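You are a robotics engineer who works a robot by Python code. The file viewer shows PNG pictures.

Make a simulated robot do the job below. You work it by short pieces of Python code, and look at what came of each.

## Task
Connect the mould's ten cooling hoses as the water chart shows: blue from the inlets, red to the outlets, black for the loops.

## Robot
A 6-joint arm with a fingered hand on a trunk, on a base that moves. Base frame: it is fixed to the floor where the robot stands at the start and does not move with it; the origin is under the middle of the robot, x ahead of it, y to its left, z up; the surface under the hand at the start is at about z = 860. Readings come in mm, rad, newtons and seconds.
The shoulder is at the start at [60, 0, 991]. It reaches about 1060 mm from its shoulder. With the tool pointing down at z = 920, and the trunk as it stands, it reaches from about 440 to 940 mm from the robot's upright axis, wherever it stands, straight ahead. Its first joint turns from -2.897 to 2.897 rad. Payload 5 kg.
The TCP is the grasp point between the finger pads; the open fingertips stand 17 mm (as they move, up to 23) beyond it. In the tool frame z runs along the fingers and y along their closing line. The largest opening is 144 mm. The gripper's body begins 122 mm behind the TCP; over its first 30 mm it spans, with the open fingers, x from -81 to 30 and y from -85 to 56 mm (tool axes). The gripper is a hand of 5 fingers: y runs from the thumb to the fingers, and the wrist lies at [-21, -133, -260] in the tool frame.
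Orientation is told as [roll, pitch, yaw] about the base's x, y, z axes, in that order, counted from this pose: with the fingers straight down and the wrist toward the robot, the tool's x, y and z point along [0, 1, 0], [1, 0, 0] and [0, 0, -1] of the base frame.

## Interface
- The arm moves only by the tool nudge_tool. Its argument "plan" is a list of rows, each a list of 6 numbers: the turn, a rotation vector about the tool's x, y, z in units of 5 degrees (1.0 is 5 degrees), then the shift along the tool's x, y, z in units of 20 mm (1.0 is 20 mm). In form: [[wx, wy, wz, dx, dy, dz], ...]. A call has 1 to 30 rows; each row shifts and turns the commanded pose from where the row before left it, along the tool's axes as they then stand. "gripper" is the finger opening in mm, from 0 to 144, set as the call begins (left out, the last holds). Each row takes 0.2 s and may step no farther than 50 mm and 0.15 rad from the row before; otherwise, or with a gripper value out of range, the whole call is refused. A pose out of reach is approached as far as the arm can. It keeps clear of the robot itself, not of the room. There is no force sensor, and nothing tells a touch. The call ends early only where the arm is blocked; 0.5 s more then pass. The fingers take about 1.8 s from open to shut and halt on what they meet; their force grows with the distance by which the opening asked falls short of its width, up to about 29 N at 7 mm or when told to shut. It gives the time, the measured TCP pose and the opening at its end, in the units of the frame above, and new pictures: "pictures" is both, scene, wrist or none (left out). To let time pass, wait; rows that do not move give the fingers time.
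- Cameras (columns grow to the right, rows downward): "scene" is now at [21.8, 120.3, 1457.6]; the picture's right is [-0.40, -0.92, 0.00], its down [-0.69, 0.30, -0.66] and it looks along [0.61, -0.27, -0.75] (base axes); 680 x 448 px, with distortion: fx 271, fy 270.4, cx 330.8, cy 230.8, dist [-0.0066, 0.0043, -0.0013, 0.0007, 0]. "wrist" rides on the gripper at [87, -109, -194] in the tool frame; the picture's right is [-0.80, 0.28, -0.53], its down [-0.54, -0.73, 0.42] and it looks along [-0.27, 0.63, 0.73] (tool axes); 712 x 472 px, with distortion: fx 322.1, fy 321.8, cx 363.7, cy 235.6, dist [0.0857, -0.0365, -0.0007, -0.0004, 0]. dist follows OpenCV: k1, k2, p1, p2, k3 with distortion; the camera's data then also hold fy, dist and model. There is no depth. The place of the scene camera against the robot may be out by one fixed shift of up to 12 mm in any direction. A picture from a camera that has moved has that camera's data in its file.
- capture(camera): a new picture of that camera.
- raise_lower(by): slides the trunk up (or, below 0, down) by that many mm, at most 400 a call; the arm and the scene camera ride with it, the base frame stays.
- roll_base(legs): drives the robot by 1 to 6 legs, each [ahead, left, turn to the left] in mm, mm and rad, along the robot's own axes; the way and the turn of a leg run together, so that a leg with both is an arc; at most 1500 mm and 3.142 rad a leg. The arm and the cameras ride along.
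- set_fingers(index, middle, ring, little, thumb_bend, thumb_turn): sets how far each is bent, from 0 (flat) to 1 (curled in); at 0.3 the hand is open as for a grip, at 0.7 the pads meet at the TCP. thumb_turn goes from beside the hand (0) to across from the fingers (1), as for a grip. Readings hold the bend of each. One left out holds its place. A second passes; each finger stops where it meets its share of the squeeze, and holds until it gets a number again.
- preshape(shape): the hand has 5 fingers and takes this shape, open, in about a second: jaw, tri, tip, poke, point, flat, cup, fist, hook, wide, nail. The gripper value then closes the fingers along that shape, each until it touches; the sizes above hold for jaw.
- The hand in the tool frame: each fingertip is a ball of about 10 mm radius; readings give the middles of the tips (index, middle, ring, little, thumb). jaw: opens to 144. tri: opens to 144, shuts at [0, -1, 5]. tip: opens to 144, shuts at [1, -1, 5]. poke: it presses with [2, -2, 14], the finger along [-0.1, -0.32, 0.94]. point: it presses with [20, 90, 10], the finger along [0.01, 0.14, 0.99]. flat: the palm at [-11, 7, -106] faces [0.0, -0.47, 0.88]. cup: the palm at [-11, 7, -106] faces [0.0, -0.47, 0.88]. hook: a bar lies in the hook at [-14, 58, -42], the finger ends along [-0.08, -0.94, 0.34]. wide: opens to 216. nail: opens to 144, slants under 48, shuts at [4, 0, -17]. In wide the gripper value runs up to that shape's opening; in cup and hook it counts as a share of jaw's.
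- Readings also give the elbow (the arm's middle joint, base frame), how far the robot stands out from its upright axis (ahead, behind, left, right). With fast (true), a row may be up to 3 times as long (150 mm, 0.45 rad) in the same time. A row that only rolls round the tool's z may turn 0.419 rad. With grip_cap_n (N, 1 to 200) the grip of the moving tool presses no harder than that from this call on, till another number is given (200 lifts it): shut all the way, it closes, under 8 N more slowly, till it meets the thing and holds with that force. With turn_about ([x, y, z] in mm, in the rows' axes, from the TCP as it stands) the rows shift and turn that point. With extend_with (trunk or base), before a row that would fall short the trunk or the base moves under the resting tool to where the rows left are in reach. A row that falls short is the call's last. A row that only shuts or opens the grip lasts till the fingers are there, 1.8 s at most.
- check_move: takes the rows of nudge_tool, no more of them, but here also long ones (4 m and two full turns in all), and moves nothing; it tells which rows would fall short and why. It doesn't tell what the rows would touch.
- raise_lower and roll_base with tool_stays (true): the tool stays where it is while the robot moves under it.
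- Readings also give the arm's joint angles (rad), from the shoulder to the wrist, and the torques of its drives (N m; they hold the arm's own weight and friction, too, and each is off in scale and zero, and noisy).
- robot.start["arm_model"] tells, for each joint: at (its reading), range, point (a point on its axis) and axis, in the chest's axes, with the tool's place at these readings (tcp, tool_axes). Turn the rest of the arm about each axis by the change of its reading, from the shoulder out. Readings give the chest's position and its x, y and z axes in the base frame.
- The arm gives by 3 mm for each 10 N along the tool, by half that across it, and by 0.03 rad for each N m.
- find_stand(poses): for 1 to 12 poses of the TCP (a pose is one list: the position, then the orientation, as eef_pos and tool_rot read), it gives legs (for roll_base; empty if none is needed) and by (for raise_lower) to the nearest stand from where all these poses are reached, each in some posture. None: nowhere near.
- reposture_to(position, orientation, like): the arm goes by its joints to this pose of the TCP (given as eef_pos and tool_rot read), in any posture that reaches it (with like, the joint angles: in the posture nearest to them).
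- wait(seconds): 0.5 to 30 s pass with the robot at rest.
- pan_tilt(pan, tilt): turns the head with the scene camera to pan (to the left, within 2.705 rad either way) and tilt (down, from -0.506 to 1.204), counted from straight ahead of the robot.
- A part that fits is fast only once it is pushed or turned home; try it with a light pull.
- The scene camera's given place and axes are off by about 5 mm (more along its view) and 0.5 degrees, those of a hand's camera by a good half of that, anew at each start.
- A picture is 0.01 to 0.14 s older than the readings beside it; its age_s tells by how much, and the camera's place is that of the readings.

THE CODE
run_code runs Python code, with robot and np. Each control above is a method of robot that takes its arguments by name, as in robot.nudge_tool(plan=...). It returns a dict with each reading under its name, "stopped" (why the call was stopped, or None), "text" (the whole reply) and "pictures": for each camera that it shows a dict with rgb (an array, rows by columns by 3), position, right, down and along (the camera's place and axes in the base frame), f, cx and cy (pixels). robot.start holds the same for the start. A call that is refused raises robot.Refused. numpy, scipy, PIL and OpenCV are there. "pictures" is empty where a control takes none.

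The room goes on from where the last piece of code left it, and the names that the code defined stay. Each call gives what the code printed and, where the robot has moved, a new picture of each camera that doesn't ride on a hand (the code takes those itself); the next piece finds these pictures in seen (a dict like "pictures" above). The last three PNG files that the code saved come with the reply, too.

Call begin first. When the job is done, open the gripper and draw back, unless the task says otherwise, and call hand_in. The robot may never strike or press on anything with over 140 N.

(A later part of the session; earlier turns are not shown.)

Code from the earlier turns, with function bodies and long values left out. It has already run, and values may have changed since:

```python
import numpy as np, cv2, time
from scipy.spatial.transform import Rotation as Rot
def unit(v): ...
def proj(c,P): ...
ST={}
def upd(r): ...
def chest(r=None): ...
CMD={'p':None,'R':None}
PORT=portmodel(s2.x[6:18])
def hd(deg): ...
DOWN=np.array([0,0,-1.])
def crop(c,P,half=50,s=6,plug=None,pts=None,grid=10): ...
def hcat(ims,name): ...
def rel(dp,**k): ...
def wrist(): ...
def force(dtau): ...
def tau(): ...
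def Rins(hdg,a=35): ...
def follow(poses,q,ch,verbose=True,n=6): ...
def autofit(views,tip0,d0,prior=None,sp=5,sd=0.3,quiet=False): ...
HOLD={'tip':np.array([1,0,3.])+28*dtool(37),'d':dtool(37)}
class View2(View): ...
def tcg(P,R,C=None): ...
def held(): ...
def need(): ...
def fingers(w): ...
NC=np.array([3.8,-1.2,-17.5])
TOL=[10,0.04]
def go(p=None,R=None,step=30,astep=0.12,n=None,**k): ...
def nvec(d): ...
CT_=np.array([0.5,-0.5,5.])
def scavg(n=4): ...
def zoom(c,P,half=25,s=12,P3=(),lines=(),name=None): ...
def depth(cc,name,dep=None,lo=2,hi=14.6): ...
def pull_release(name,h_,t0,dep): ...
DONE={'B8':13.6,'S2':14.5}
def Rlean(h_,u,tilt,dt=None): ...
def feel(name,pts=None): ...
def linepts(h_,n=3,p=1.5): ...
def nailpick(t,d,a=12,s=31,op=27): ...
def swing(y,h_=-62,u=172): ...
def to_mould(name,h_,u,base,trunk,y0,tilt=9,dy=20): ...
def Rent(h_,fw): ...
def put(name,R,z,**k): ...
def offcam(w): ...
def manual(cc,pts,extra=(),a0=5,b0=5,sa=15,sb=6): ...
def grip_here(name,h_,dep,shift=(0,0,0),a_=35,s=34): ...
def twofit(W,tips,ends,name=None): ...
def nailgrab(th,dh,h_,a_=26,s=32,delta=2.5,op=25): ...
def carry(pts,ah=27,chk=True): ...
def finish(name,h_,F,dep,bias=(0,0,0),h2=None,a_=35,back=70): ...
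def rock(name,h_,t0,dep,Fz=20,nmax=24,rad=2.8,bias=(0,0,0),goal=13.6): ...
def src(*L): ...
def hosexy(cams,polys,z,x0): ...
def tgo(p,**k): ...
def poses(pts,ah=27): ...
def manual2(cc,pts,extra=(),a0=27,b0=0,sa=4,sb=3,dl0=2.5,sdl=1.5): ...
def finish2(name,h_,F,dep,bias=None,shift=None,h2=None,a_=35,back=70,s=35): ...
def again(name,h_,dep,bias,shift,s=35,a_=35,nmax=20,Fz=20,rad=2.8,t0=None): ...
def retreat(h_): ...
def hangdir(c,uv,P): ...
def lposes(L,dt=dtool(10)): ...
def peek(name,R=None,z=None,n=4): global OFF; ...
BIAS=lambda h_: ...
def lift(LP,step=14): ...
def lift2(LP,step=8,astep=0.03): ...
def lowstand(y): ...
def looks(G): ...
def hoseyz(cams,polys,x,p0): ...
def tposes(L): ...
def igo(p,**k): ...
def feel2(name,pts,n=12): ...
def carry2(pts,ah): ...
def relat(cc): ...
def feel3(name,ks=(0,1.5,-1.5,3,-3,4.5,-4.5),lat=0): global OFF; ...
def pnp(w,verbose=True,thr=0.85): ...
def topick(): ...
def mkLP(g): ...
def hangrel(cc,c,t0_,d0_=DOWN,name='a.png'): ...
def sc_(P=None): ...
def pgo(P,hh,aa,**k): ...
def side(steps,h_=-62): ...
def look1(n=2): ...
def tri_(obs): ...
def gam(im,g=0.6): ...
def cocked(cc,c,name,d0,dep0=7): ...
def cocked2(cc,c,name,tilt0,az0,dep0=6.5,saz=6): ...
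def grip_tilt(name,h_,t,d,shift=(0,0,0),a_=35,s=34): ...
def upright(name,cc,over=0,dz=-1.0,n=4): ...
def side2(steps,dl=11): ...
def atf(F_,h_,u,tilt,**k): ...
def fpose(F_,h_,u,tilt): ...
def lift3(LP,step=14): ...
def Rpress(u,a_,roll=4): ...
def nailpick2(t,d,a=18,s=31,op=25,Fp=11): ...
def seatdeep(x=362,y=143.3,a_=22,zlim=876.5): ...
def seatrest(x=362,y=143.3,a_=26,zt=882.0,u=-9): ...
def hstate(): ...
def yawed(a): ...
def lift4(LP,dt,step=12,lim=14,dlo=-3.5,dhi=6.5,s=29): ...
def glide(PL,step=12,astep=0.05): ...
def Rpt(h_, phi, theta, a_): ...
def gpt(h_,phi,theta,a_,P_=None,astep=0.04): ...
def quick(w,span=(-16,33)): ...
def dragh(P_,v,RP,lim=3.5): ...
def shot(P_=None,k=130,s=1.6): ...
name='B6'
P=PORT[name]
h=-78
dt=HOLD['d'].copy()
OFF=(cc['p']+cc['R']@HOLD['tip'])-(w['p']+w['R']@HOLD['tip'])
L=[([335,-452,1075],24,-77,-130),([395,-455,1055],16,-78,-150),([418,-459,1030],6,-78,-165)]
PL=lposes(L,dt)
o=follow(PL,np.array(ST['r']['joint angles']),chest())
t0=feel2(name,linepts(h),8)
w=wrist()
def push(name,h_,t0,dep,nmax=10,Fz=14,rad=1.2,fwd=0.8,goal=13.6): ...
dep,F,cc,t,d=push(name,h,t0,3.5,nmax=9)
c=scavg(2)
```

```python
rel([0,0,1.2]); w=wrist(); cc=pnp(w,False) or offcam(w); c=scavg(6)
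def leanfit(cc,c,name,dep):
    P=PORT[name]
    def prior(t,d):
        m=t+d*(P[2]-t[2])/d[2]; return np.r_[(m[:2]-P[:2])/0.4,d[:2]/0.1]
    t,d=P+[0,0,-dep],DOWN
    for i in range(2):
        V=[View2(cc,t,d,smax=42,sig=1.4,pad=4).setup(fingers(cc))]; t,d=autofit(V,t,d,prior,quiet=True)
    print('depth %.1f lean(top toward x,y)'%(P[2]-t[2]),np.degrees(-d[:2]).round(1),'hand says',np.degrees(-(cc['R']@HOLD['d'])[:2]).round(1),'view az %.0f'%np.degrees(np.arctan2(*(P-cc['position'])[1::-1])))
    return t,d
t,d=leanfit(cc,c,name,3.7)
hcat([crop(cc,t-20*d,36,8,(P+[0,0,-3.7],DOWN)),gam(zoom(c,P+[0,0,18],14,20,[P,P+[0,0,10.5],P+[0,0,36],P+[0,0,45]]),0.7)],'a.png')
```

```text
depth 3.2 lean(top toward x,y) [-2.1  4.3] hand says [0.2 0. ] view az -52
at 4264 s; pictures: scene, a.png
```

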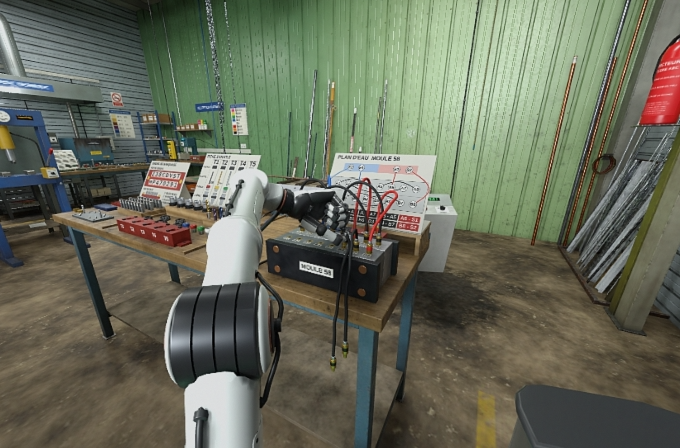

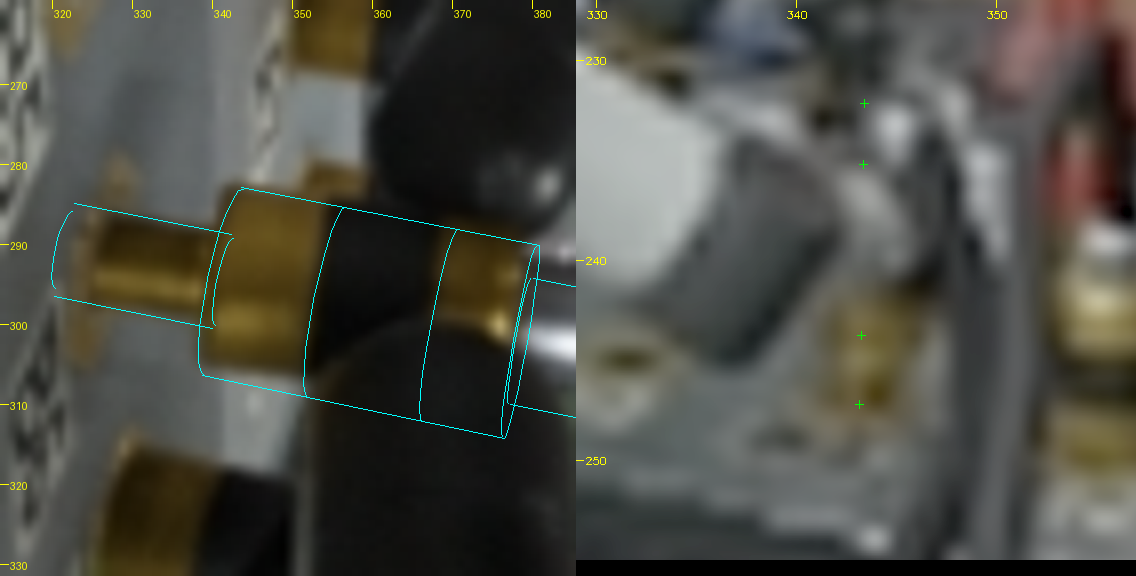

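```python
def unlean(name,cc,lean,dep,dz=0):
    # lean: (x,y) degrees by which the plug's top leans
    P=PORT[name]; d=unit(np.r_[-np.radians(lean),-1]); piv=P+[0,0,-dep/2]-(cc['p']-CMD['p'])
    HOLD['d']=cc['R'].T@d; HOLD['tip']=cc['R'].T@(P+d*dep-cc['p'])
    ax=np.cross(d,DOWN); Q=Rot.from_rotvec(ax).as_matrix(); go(piv+Q@(CMD['p']-piv)+[0,0,dz],Q@CMD['R'],step=4,astep=0.03); need()
lean=4.0*hd(-62)[:2]+1.5*hd(38)[:2]; unlean(name,cc,lean,3.4); print(force(tau()-t0).round(1))
dep,F,cc,t,d=push(name,h,t0,3.5,nmax=8,fwd=0,rad=1.5); c=scavg(5)
hcat([crop(cc,t-20*d,36,8,(P+[0,0,-dep],DOWN)),gam(zoom(c,P+[0,0,18],14,20,[P,P+[0,0,14.2-dep],P+[0,0,40-dep],P+[0,0,49-dep]]),0.7)],'a.png')
```

```text
[1.3 0.4 4.4]
B6 [ 2 -1  6] 4.1/3.4 d3.2 y-0.2 s29.1 | [0 2 6] 3.6/3.1 d3.1 y-0.9 s29.1 | [ 0 -1  8] 2.9/2.8 d3.6 y-1.5 s29.1 | [-1 -1  6] 4.5/4.4 d3.6 y-2.3 s30.3 | [ 1 -1  5] 4.2/4.3 d3.4 y-1.9 s28.6 | [ 1 -1  7] 4.7/4.7 d3.1 y-1.8 s28.6 | [-1  0  6] 4.7/4.9 d2.7 y-2.4 s28.6 | [4 1 6] 5.0/5.2 d2.9 y-1.1 s29.3
at 4273 s; pictures: scene, a.png
```

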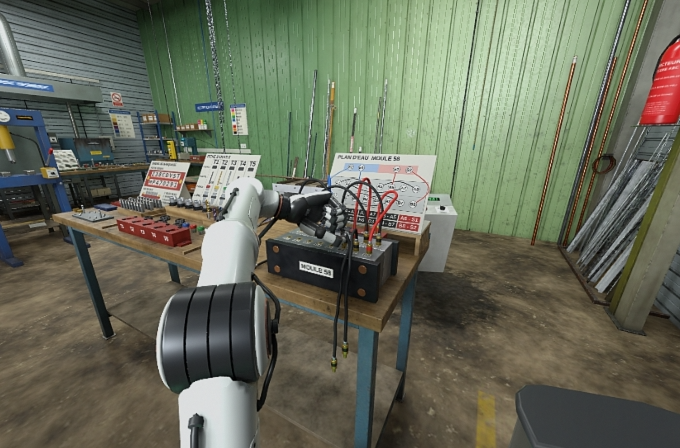

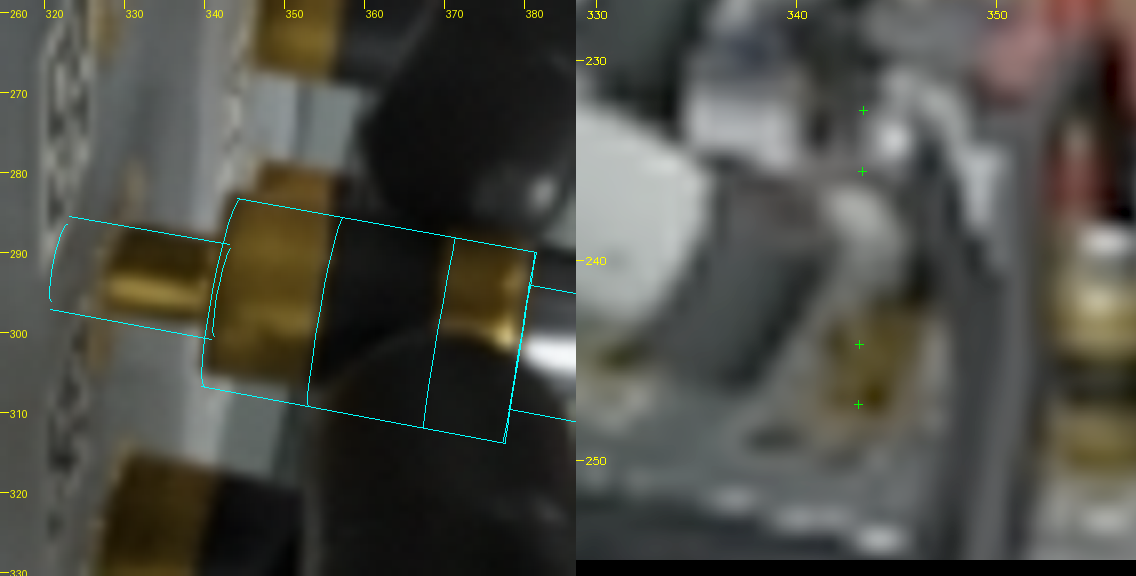

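```python
def push2(name,h_,t0,dep,dl_t,nmax=10,Fz=14,rad=1.3,goal=13.6,y_t=None):
    P=PORT[name]; TOL[:]=[30,0.09]; Pn=CMD['p'].copy(); F=force(tau()-t0); log=[]; hist=[]; dz_=np.zeros(3)
    w=wrist(); cc=pnp(w,False) or offcam(w)
    for i in range(nmax):
        ft=8 if dep<6 else (11 if dep<8 else Fz); Pn[2]-=np.clip((ft-F[2])*0.45,-1,2.0)
        ym=0.5*(w['tips'][0,1]+w['tips'][4,1]) if y_t is None else y_t
        G=NC.copy(); G[1]=ym+0.3; G=G+dl_t*nvec(cc['R'].T@DOWN); e=(cc['p']+cc['R']@G-P)[:2]-0.6*dz_[:2]
        Pn[:2]-=np.clip(0.7*e,-1.3,1.3); dz_=rad*hd(h_+180+90*(i//2))*(i%2); go(Pn+dz_); F=force(tau()-t0)
        w=wrist(); cc=pnp(w,False) or offcam(w); dep,t,d=depth(cc,name,dep); hand=P[2]-(cc['p']+cc['R']@HOLD['tip'])[2]; hist.append(dep)
        g=cc['R'].T@(P+[0,0,25]-cc['p'])-NC; dl=g@nvec(cc['R'].T@DOWN)
        log.append('%s %.1f/%.1f d%.1f y%.1f s%.1f'%(F.round(0).astype(int),dep,hand,dl,g[1],held()))
        if held()<26.3 or hand-dep>7 or dl>8: print('slipping'); break
        if len(hist)>1 and min(hist[-2:])>goal and hand>goal-0.6: break
    print(name,' | '.join(log)); return dep,F,cc,t,d
def chk(name,cc,dep):
    P=PORT[name]; c=scavg(5)
    hcat([crop(cc,P+[0,0,20-dep],36,8,(P+[0,0,-dep],DOWN)),gam(zoom(c,P+[0,0,18],14,20,[P,P+[0,0,14.2-dep],P+[0,0,40-dep],P+[0,0,49-dep]]),0.7)],'a.png'); return c
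dep,F,cc,t,d=push2(name,h,t0,5.0,4.6,nmax=8); c=chk(name,cc,dep)
```

```text
B6 [ 4 -1  7] 6.2/5.9 d4.3 y0.8 s29.3 | [ 3 -2  9] 6.4/6.5 d4.8 y0.1 s29.3 | [ 3  0 10] 6.2/6.6 d4.3 y0.0 s29.3 | [ 4 -2 12] 6.6/6.9 d4.3 y0.2 s29.3 | [ 2 -1 12] 6.5/7.1 d4.6 y0.2 s29.3 | [ 2  2 11] 6.3/7.0 d4.1 y-0.2 s29.3 | [ 2 -1 10] 6.4/7.0 d4.1 y-0.2 s29.3 | [-4 -1 10] 6.7/7.3 d4.6 y-0.3 s29.0
at 4279 s; pictures: scene, a.png
```

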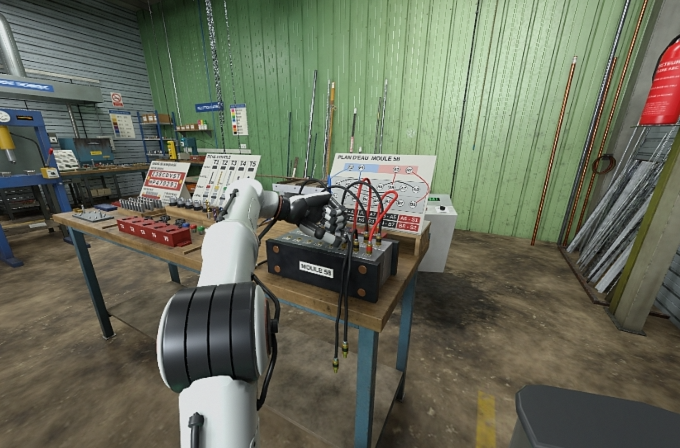

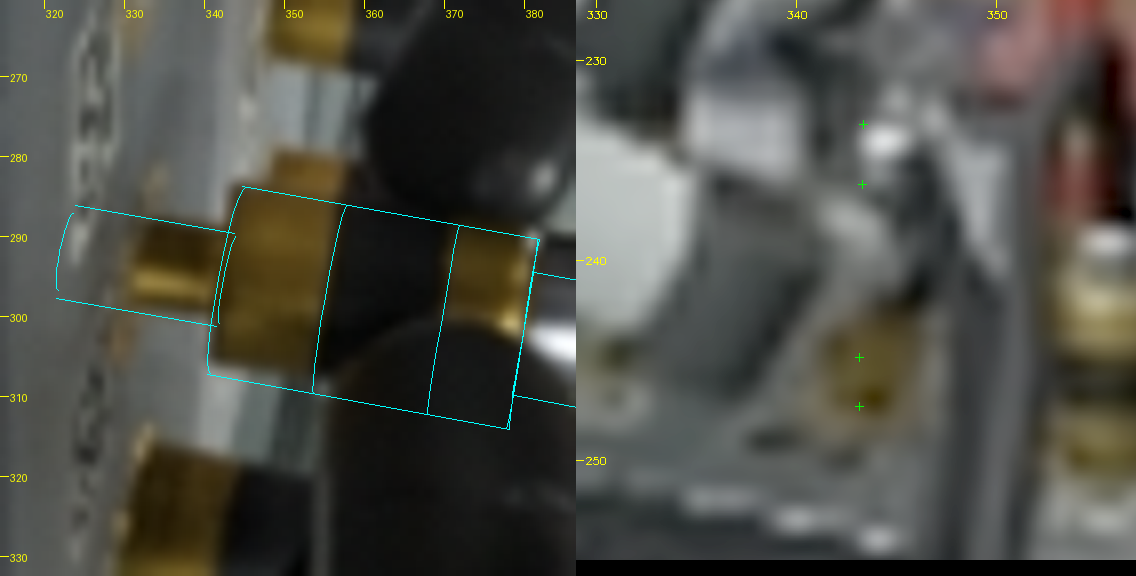

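```python
s_=src
import inspect
def push2(name,h_,t0,dep,dl_t,nmax=10,Fz=16,rad=1.3,goal=13.6,y_t=None,F1=13):
    P=PORT[name]; TOL[:]=[30,0.09]; Pn=CMD['p'].copy(); F=force(tau()-t0); log=[]; hist=[]; dz_=np.zeros(3)
    w=wrist(); cc=pnp(w,False) or offcam(w)
    for i in range(nmax):
        ft=8 if dep<5 else (F1 if dep<8 else Fz); Pn[2]-=np.clip((ft-F[2])*0.45,-1,2.0)
        ym=0.5*(w['tips'][0,1]+w['tips'][4,1]) if y_t is None else y_t
        G=NC.copy(); G[1]=ym+0.3; G=G+dl_t*nvec(cc['R'].T@DOWN); e=(cc['p']+cc['R']@G-P)[:2]-0.6*dz_[:2]
        Pn[:2]-=np.clip(0.7*e,-1.3,1.3); dz_=rad*hd(h_+180+90*(i//2))*(i%2); go(Pn+dz_); F=force(tau()-t0)
        w=wrist(); cc=pnp(w,False) or offcam(w); dep,t,d=depth(cc,name,dep); hand=P[2]-(cc['p']+cc['R']@HOLD['tip'])[2]; hist.append(dep)
        g=cc['R'].T@(P+[0,0,25]-cc['p'])-NC; dl=g@nvec(cc['R'].T@DOWN)
        log.append('%s %.1f/%.1f d%.1f y%.1f s%.1f'%(F.round(0).astype(int),dep,hand,dl,g[1],held()))
        if held()<26.3 or hand-dep>7 or dl>8.5: print('slipping'); break
        if len(hist)>1 and min(hist[-2:])>goal and hand>goal-0.6: break
    print(name,' | '.join(log)); return dep,F,cc,t,d
dep,F,cc,t,d=push2(name,h,t0,6.7,5.5,nmax=9,rad=2.0); c=chk(name,cc,dep)
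```

```text
B6 [ 1 -3 12] 7.0/7.8 d4.4 y-0.3 s29.0 | [ 1 -5 14] 6.2/7.3 d5.8 y-0.1 s29.0 | [ 1 -3 12] 6.1/7.3 d5.6 y-0.1 s29.0 | [ 5 -3 12] 6.3/7.4 d5.1 y1.1 s29.0 | [ 1 -3 13] 6.5/7.6 d5.2 y0.7 s29.0 | [-1 -1 12] 6.9/8.0 d5.0 y1.1 s29.0 | [-3 -4 14] 7.2/8.4 d5.2 y0.9 s29.0 | [-9 -5 12] 7.2/8.1 d5.9 y-1.6 s29.6 | [-3 -5 11] 7.3/8.3 d6.1 y-1.4 s29.6
at 4286 s; pictures: scene, a.png
```

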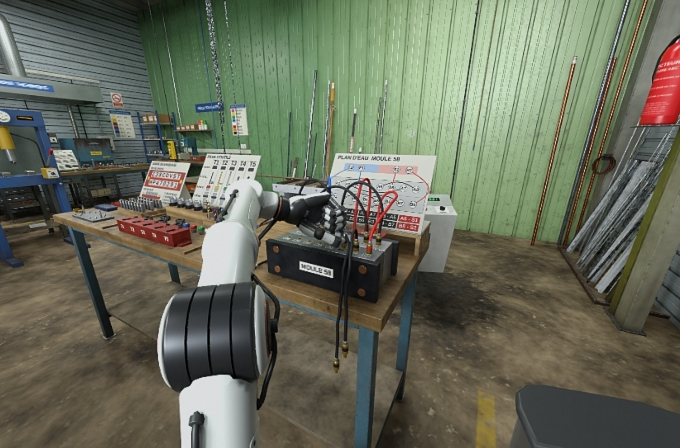

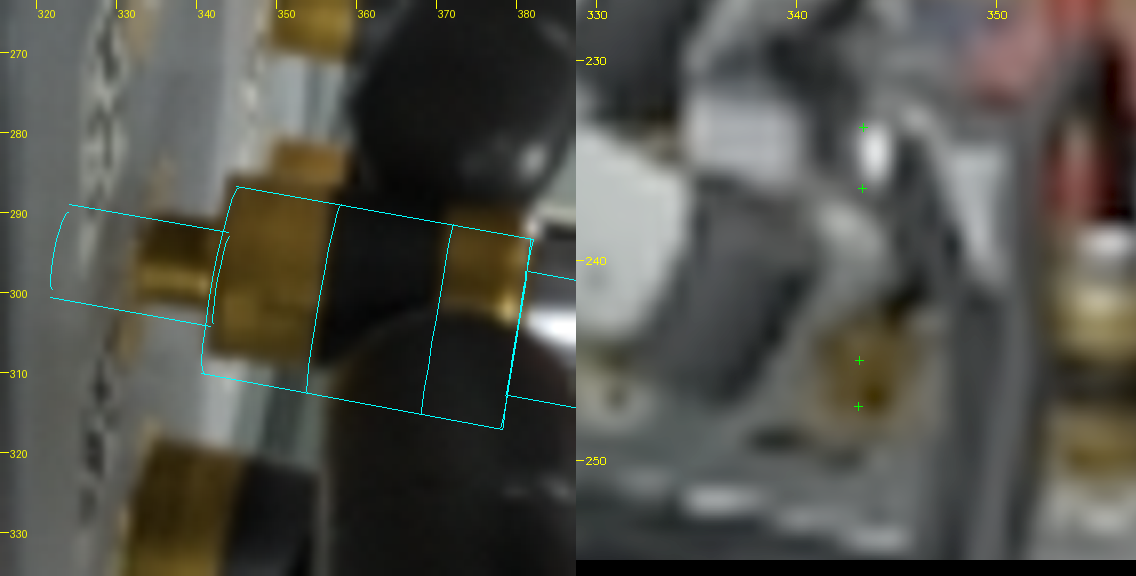

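```python
rel([0,0,4.0],step=2); F=force(tau()-t0); w=wrist(); cc=pnp(w,False) or offcam(w); c=scavg(6); print(F.round(1), w['tips'][[0,4]].ravel())
t,d=leanfit(cc,c,name,7.0)
kn=cc['p']+cc['R']@np.array([6,-48,-24]); print('knuckle',(kn-P).round(1),proj(c,kn),proj(c,[kn[0],kn[1],970.3]),'y axis',cc['R'][:,1].round(3))
hcat([crop(cc,t-20*d,36,8,(t,d)),gam(zoom(c,P+[-15,0,18],20,14,[P,P+[0,0,7],P+[0,0,33],P+[0,0,42],kn,np.array([kn[0],kn[1],970.3])]),0.7)],'a.png')
```

```text
[-3.2 -4.3  6.3] [  5.2  12.  -16.2  -2.1 -17.7 -19.8]
depth 5.4 lean(top toward x,y) [-4.9  9.1] hand says [-0.2  0.1] view az -52
knuckle [-46.7   5.1  20.1] [333.659 245.681] [333.632 252.618] y axis [0.979 0.167 0.116]
at 4287 s; pictures: scene, a.png
```

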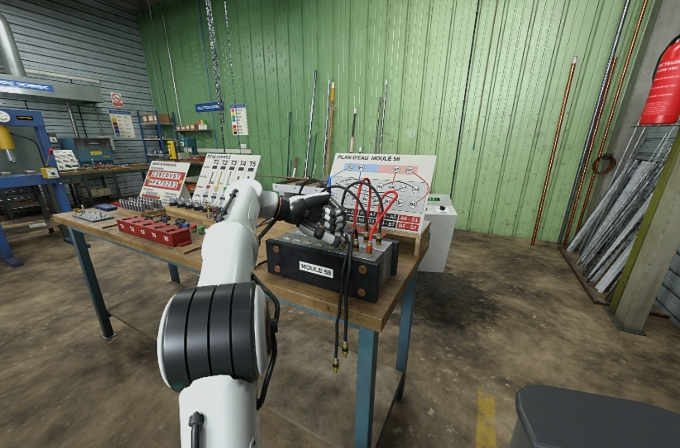

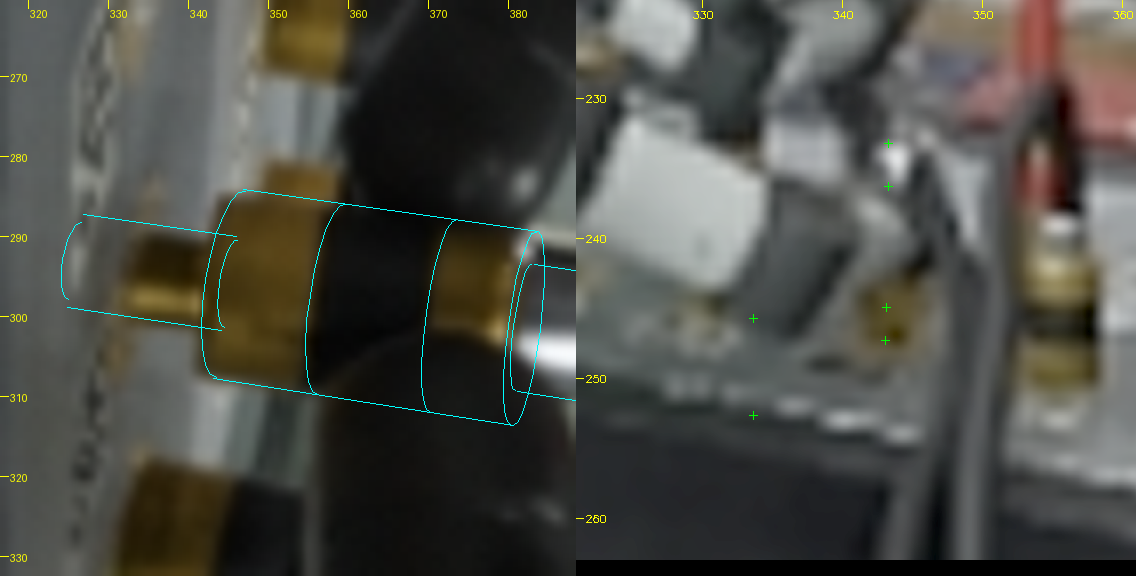

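```python
dep,F,cc,t,d=push2(name,h,t0,7.0,4.6,nmax=9,rad=1.8,y_t=0.0,F1=12); c=chk(name,cc,dep); print(ST['r']['fingertips'][0],ST['r']['fingertips'][4])
```

```text
B6 [ 1 -1  8] 7.0/8.0 d5.3 y-0.9 s29.7 | [ 4 -3 12] 7.4/8.4 d5.3 y0.5 s28.6 | [ 6 -1 12] 7.4/8.4 d4.8 y0.8 s28.6 | [ 8 -1 12] 8.5/9.1 d5.1 y3.1 s27.1 | [ 3  0 13] 8.3/8.9 d5.1 y3.0 s28.1 | [ 3  4 15] 7.9/8.7 d5.3 y3.6 s28.1 | [-1  1 14] 8.4/9.2 d5.1 y2.7 s29.1 | [-5  1 15] 9.1/10.1 d5.2 y1.8 s29.1 | [ 0  3 15] 8.9/9.8 d5.1 y2.4 s29.1
[5.2, 12.6, -16.0] [-2.4, -16.5, -18.5]
at 4296 s; pictures: scene, a.png
```

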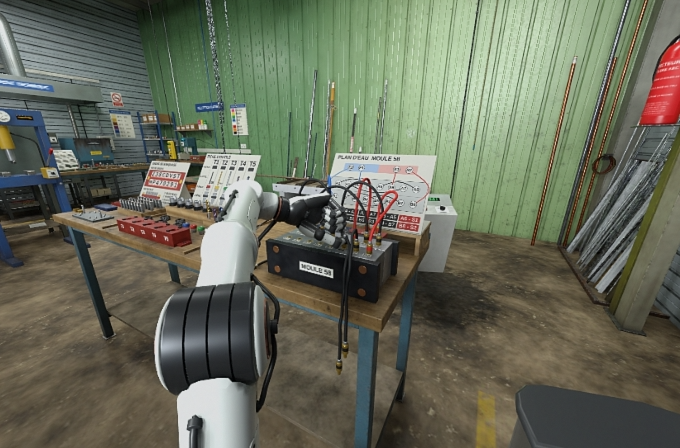

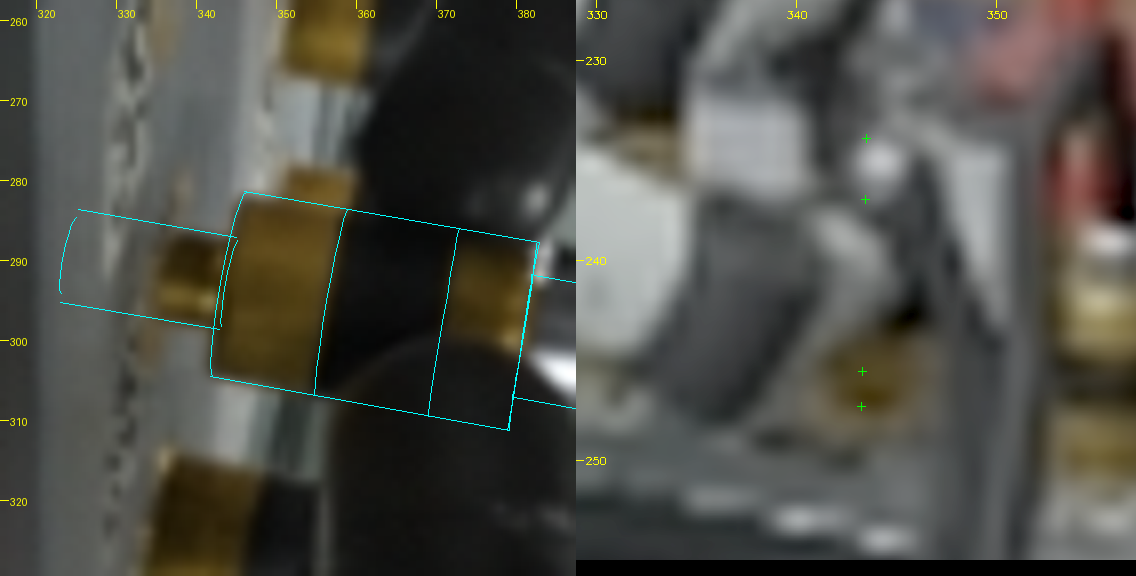

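```python
rel([0,0,F[2]*0.5]); go(gripper=24,grip_cap_n=200); TOL[:]=[10,0.04]
rel(-22*hd(h)+[0,0,4],step=5); w=wrist(); cc=pnp(w,False) or offcam(w); dep,t,d=depth(cc,name,8.5); print(dep,np.degrees(-d[:2]).round(1)); i1=crop(cc,t-25*d,45,5,(t,d))
rel(-45*hd(h)+[-45,0,14],step=12); c=scavg(3); hcat([i1,zoom(c,P+[-50,0,-20],90,3.5,[])],'a.png')
```

```text
8.213270673657007 [7.1 2.7]
at 4302 s; pictures: scene, a.png
```

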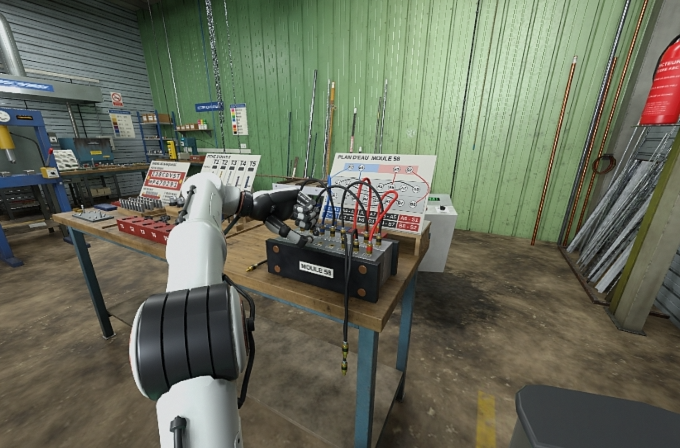

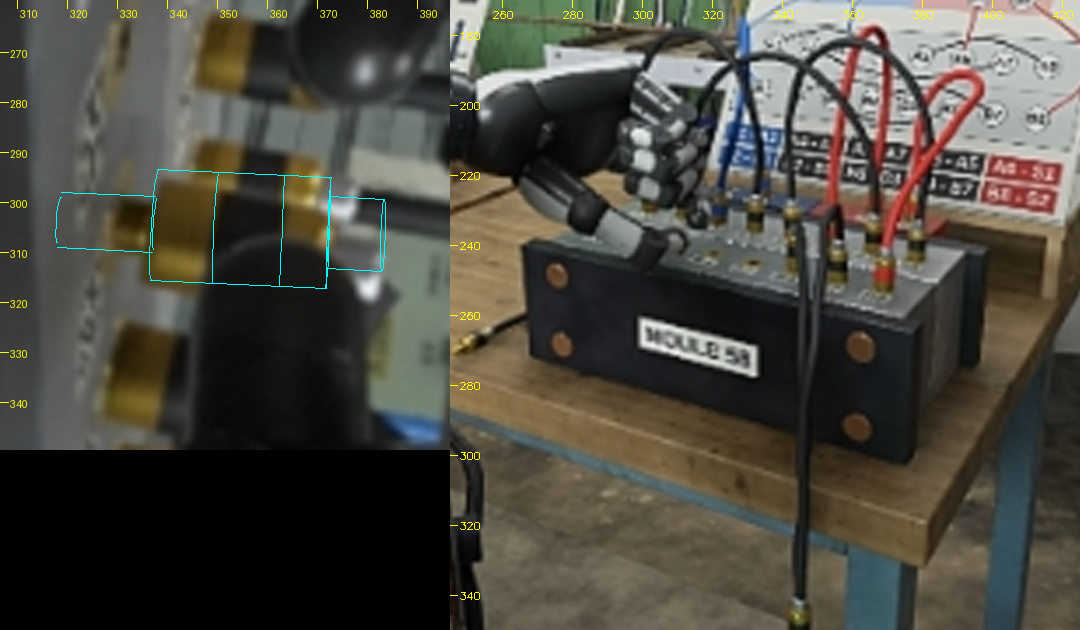

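```python
print(ST['p']); upd(robot.preshape(shape='tip')); go(gripper=26); h=-74; R=Rins(h,35)
go(tcg(P+[0,0,40]-hd(h)*30,R,CT_),R,step=10,astep=0.06); w=wrist(); cc=pnp(w,False) or offcam(w)
dep,t,d=depth(cc,name,dep); print('stands: depth %.1f lean'%dep,np.degrees(-d[:2]).round(1)); i1=crop(cc,t-22*d,32,6,(t,d))
assert dep>6.5
t0,i0=grip_here(name,h,dep,shift=-0.6*hd(h),a_=35,s=34); print(held())
dep,ims=rock(name,h,t0,dep,bias=4.0*hd(h-90)+2*hd(h),nmax=22)
if dep>13.6: ims.append(pull_release(name,h,t0,dep)); DONE[name]=dep
hcat([i1,i0]+ims,'a.png'); c=scavg(2); zoom(c,P+[-50,0,0],90,4,[]).save('b.png')
```

```text
[ 369.3 -409.2 1005.7]
stands: depth 8.9 lean [-0.   0.1]
trim [-2.139 -2.19   1.109] [0.001 0.005 0.   ]
28.5
B6 [7 6 5] 7.3/9.0 d1.6 | [8 6 9] 7.3/9.2 d1.7 | [ 7  1 12] 7.2/9.5 d2.1 | [ 3  4 12] 7.4/9.4 d2.0 | [-1  2 12] 7.3/9.4 d1.9 | [ 6  4 10] 7.2/9.4 d1.7 | [ 5 11 11] 7.3/9.4 d1.1 | [ 4  5 11] 7.1/9.4 d1.4 | [11  7 11] 7.2/9.4 d1.7 | [ 5  5 11] 7.2/9.4 d1.7 | [ 5 -1 11] 7.3/9.5 d2.3 | [ 3  4 11] 7.2/9.5 d1.9 | [ 0  2 11] 7.1/9.5 d1.8 | [ 6  4 11] 7.2/9.5 d1.7 | [ 5  9 11] 7.1/9.5 d1.4 | [ 6  4 11] 6.9/9.5 d1.8 | [11  6 11] 6.9/9.6 d2.1 | [ 4  4 11] 7.0/9.5 d2.1 | [ 3 -1 10] 7.2/9.6 d2.1 | [ 4  4 11] 7.1/9.6 d2.2 | [-2  2 11] 7.0/9.6 d2.0 | [ 6  5 11] 6.9/9.6 d2.0
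at 4334 s; pictures: scene, a.png, b.png
```

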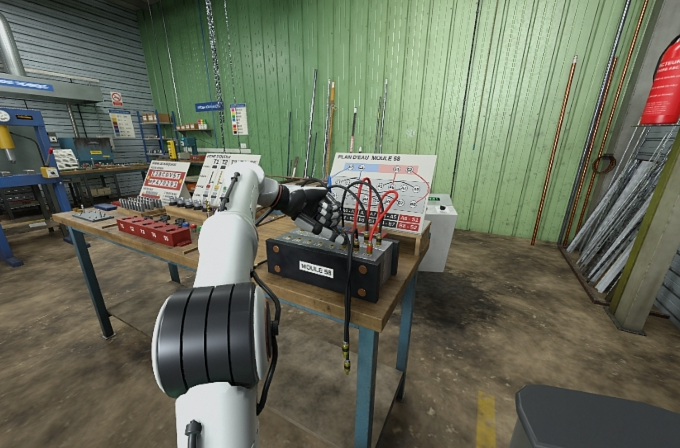

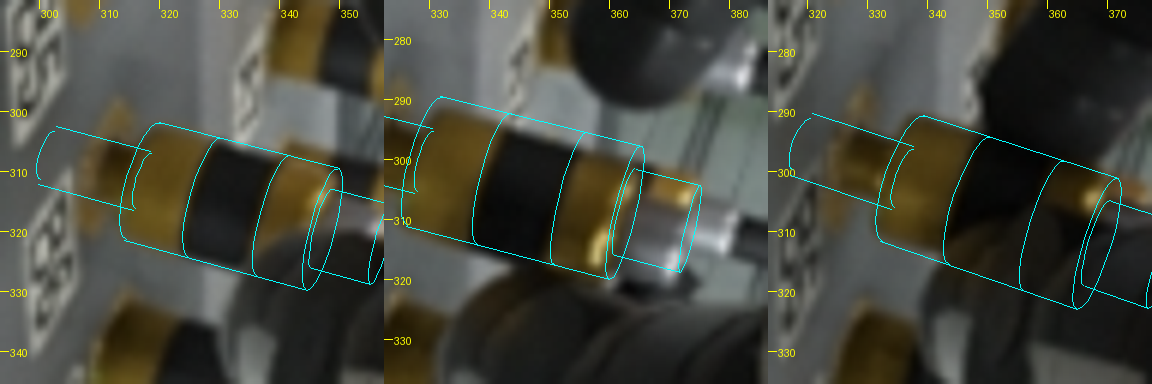

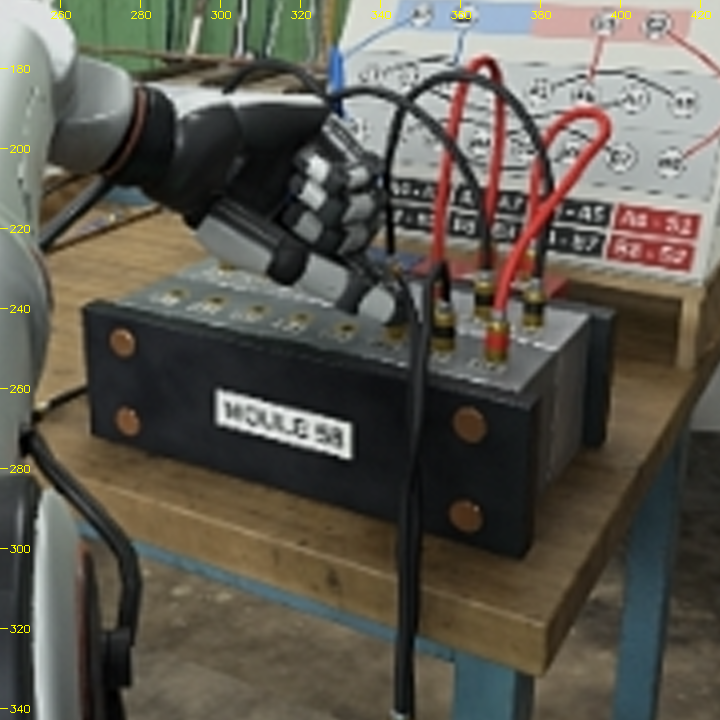

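```python
def rock2(name,h_,t0,dep,Fz=19,nmax=16,rad=2.4,bias=(0,0,0),goal=13.6,kf=0.12):
    P=PORT[name]; TOL[:]=[30,0.09]; Pn=CMD['p'].copy()+np.array(bias,float); zc=Pn[2]; F=force(tau()-t0); hist=[]; ims=[]; log=[]
    seq=[(0,0),(0,0)]+[(rad,h_+180),(0,0),(rad,h_+90),(0,0),(rad,h_),(0,0),(rad,h_-90),(0,0)]*6
    for i,(r_,an) in enumerate(seq[:nmax]):
        zc-=np.clip((Fz-F[2])*0.5,-1,3.0); p=Pn+r_*hd(an); p[2]=zc; go(p); F=force(tau()-t0)
        if r_==0: Pn[:2]+=np.clip(kf*(F[:2]-[1.5,1.0]),-0.7,0.7)
        w=wrist(); cc=pnp(w,False) or offcam(w); dep,t,d=depth(cc,name,dep); hand=P[2]-(cc['p']+cc['R']@HOLD['tip'])[2]; hist.append(dep)
        g=cc['R'].T@(P+[0,0,20]-cc['p'])-CT_; dl=g@nvec(cc['R'].T@DOWN)
        log.append('%s %.1f/%.1f d%.1f'%(F.round(0).astype(int),dep,hand,dl))
        if held()<24 or hand-dep>8: print('slipping'); break
        if len(hist)>2 and min(hist[-3:])>goal and hand>goal and F[2]>Fz-5: break
    print(name,' | '.join(log)); ims.append(crop(cc,t-22*d,32,6,(t,d)))
    p=Pn.copy(); p[2]=zc+F[2]*0.55; go(p,n=2)
    return dep,ims
dep,ims=rock2(name,h,t0,7.5,bias=(2.0,1.8,0))
if dep>13.6: ims.append(pull_release(name,h,t0,dep)); DONE[name]=dep
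hcat(ims,'a.png'); c=scavg(2); zoom(c,P+[-50,0,0],90,4,[]).save('b.png')
```

```text
B6 [-1  0  7] 6.8/9.2 d1.9 | [ 2  1 11] 6.9/9.5 d2.2 | [ 1 -1 16] 6.9/9.8 d2.3 | [-2  1 19] 7.0/10.3 d2.3 | [-6  0 20] 7.0/10.5 d2.4 | [ 0  2 19] 7.0/10.7 d2.7 | [ 0  5 17] 7.2/10.8 d2.8 | [ 2  2 19] 7.1/10.8 d2.8 | [ 7  3 19] 7.2/11.2 d3.0 | [ 1  3 20] 7.2/11.4 d3.1 | [ 1 -1 18] 7.3/11.7 d3.6 | [ 1  3 17] 7.3/11.9 d3.8 | [-4  1 18] 7.2/12.0 d3.7 | [ 3  3 20] 7.7/12.3 d3.7 | [-1  7 21] 7.6/12.3 d3.8 | [ 1  1 19] 7.6/12.2 d3.9
at 4344 s; pictures: scene, a.png, b.png
```

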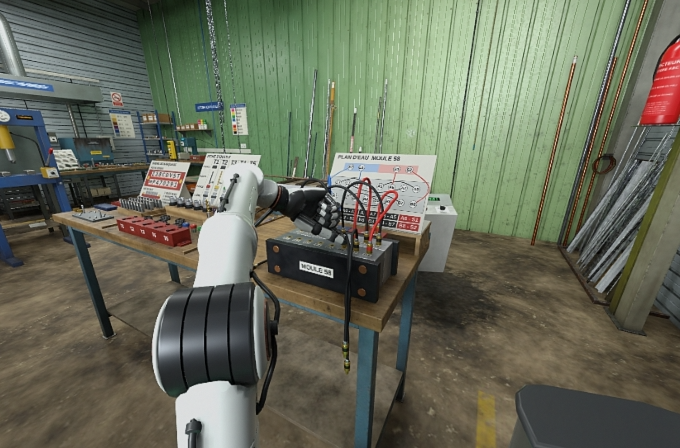

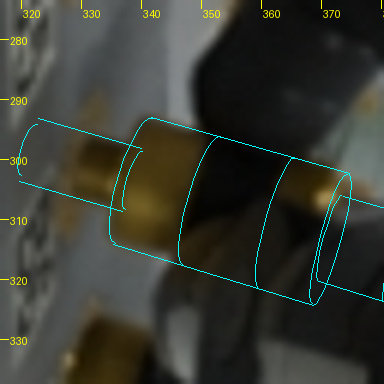

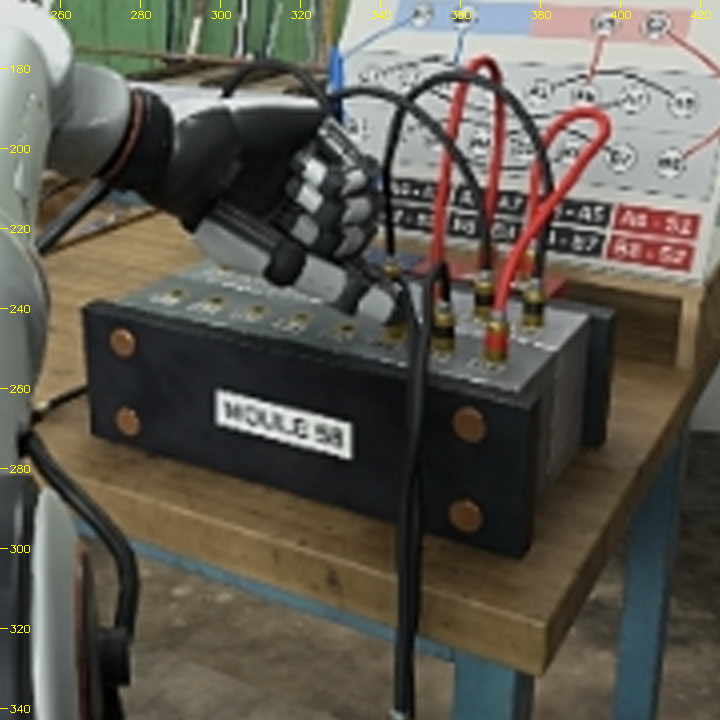

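```python
go(gripper=26); TOL[:]=[10,0.04]; rel(-6*hd(h)+[0,0,5],step=4); w=wrist(); cc=pnp(w,False) or offcam(w); dep,t,d=depth(cc,name,8); print('stands: depth %.1f lean'%dep,np.degrees(-d[:2]).round(1))
t0,i0=grip_here(name,h,dep,shift=0.8*hd(h),a_=35,s=34); w=wrist(); cc=pnp(w,False) or offcam(w); dep,t,d=depth(cc,name,dep); print('gripped: depth %.1f lean'%dep,np.degrees(-d[:2]).round(1),held())
c=chk(name,cc,dep)
```

```text
stands: depth 7.7 lean [-2.2 -0.9]
trim [ 1.238  0.663 -1.312] [-0.003 -0.007  0.   ]
gripped: depth 7.1 lean [-3.8 -0.2] 30.3
at 4357 s; pictures: scene, a.png
```

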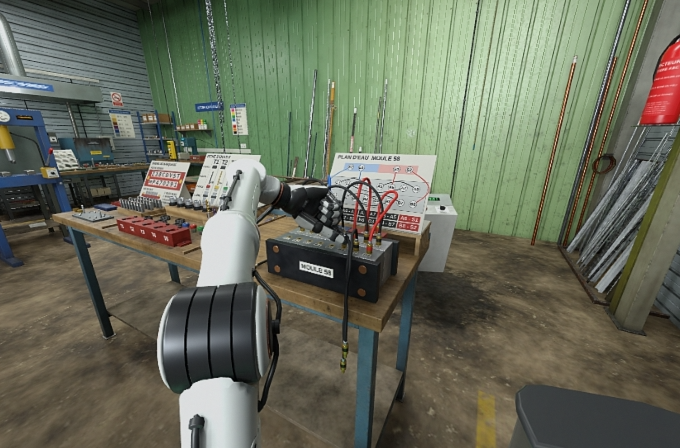

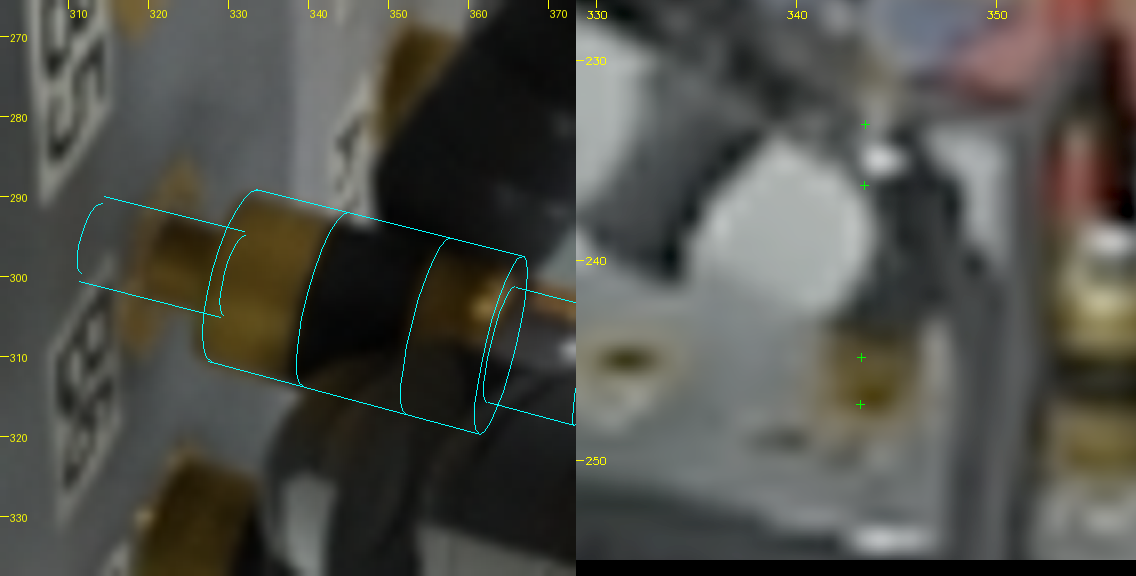

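```python
dep,ims=rock2(name,h,t0,7.3,bias=1.0*hd(h-90)+0.8*hd(h),kf=0,rad=2.8,nmax=14)
if dep>13.6: ims.append(pull_release(name,h,t0,dep)); DONE[name]=dep
else:
    w=wrist(); cc=pnp(w,False) or offcam(w); c=chk(name,cc,dep)
hcat(ims,'b.png')
```

```text
B6 [-1  2  3] 7.1/8.0 d-0.6 | [-1  2  9] 7.1/8.4 d-0.7 | [ 0 -1 14] 7.2/9.2 d-0.3 | [-1  5 19] 7.2/9.8 d-0.3 | [-7  2 18] 7.3/10.2 d-0.2 | [ 0  4 19] 7.2/10.3 d-0.2 | [-1  8 20] 7.4/10.6 d-0.4 | [ 0  3 18] 7.1/10.5 d-0.2 | [ 3  5 19] 7.3/10.9 d-0.2 | [-4  4 18] 7.4/11.0 d-0.1 | [-2  0 18] 7.2/11.1 d0.2 | [-3  6 18] 7.3/11.3 d0.1 | [-10   4  19] 7.2/11.5 d0.1 | [ 0  6 19] 7.5/11.6 d-0.0
at 4369 s; pictures: scene, a.png, b.png
```

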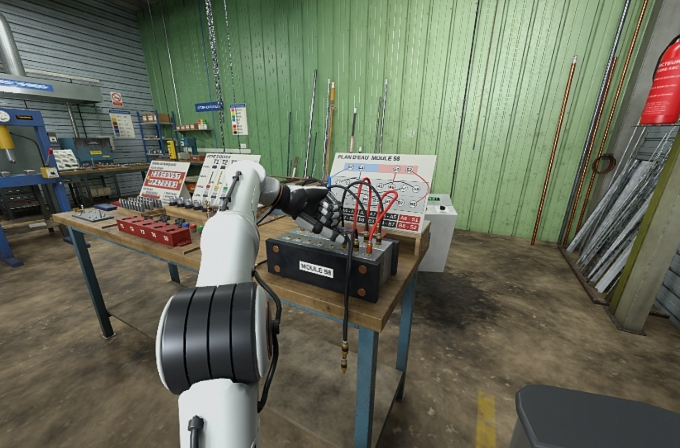

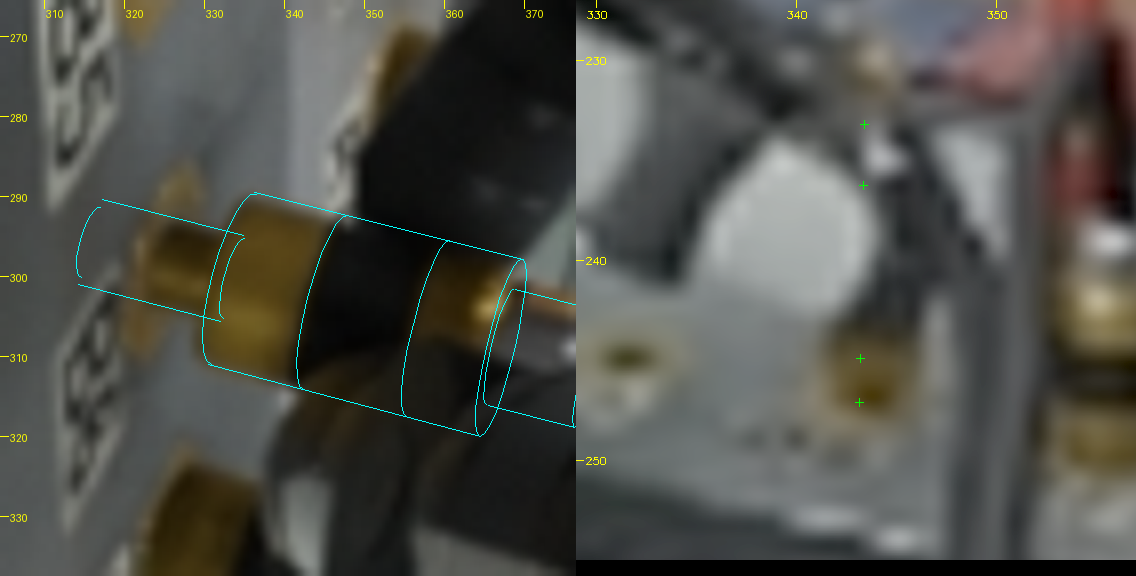

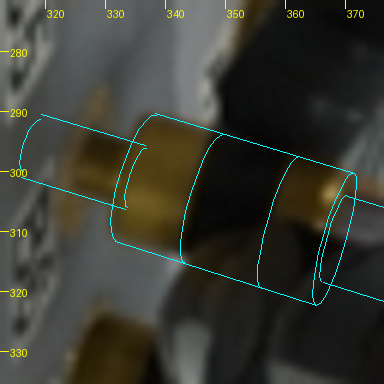

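```python
def rock3(name,h_,t0,dep,Fz=18,nmax=12,ang=2.5,goal=13.6,kf=0.2):
    # rock by turning the hand about the hole
    P=PORT[name]; TOL[:]=[30,0.09]; w=wrist(); cc=pnp(w,False) or offcam(w); off=cc['p']-ST['p']; Pn=CMD['p'].copy(); Rn=CMD['R'].copy(); piv0=P+[0,0,-5]-off-Pn
    F=force(tau()-t0); hist=[]; log=[]; seq=[(0,0),(0,0)]+[(ang,h_+180),(ang,h_+90),(ang,h_),(ang,h_-90),(0,0)]*6
    for i,(r_,an) in enumerate(seq[:nmax]):
        Pn[2]-=np.clip((Fz-F[2])*0.5,-1,3.0); Pn[:2]+=np.clip(kf*(F[:2]-[0.5,0.5]),-1,1)
        Q=Rot.from_rotvec(np.cross([0,0,1.],hd(an))*np.radians(r_)).as_matrix(); go(Pn+piv0-Q@piv0,Q@Rn,astep=0.04); F=force(tau()-t0)
        w=wrist(); cc=pnp(w,False) or offcam(w); dep,t,d=depth(cc,name,dep); hand=P[2]-(cc['p']+cc['R']@HOLD['tip'])[2]; hist.append(dep)
        log.append('(%d,%d) %s %.1f/%.1f'%(r_,an,F.round(0).astype(int),dep,hand))
        if held()<24 or hand-dep>6.5: print('slipping'); break
        if len(hist)>2 and min(hist[-2:])>goal and hand>goal and F[2]>Fz-5: break
    print(name,' | '.join(log)); im=crop(cc,t-22*d,32,6,(t,d))
    rel([0,0,F[2]*0.55],n=2); return dep,[im]
w=wrist(); cc=pnp(w,False) or offcam(w); unlean(name,cc,np.array([-0.9,-3.3]),7.3); print(force(tau()-t0).round(1))
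dep,ims=rock3(name,h,t0,7.3)
if dep>13.6: ims.append(pull_release(name,h,t0,dep)); DONE[name]=dep
else:
    w=wrist(); cc=pnp(w,False) or offcam(w); c=chk(name,cc,dep)
hcat(ims,'b.png')
```

```text
[-0.7 -0.2  0.2]
B6 (0,0) [-3  0  7] 7.7/7.8 | (0,0) [ 1  0 11] 7.7/8.2 | (2,106) [ 1  2 16] 8.0/8.6 | (2,16) [-1  2 19] 8.6/9.3 | (2,-74) [-1  4 17] 8.4/9.3 | (2,-164) [ 0  1 17] 8.6/9.6 | (0,0) [ 0  2 16] 8.8/9.9 | (2,106) [ 0 -2 16] 9.0/10.2 | (2,16) [-2  2 18] 9.3/10.9 | (2,-74) [-1  2 18] 9.3/11.1 | (2,-164) [ 2  0 17] 9.4/11.6 | (0,0) [-1  1 17] 8.6/10.8
at 4388 s; pictures: scene, a.png, b.png
```

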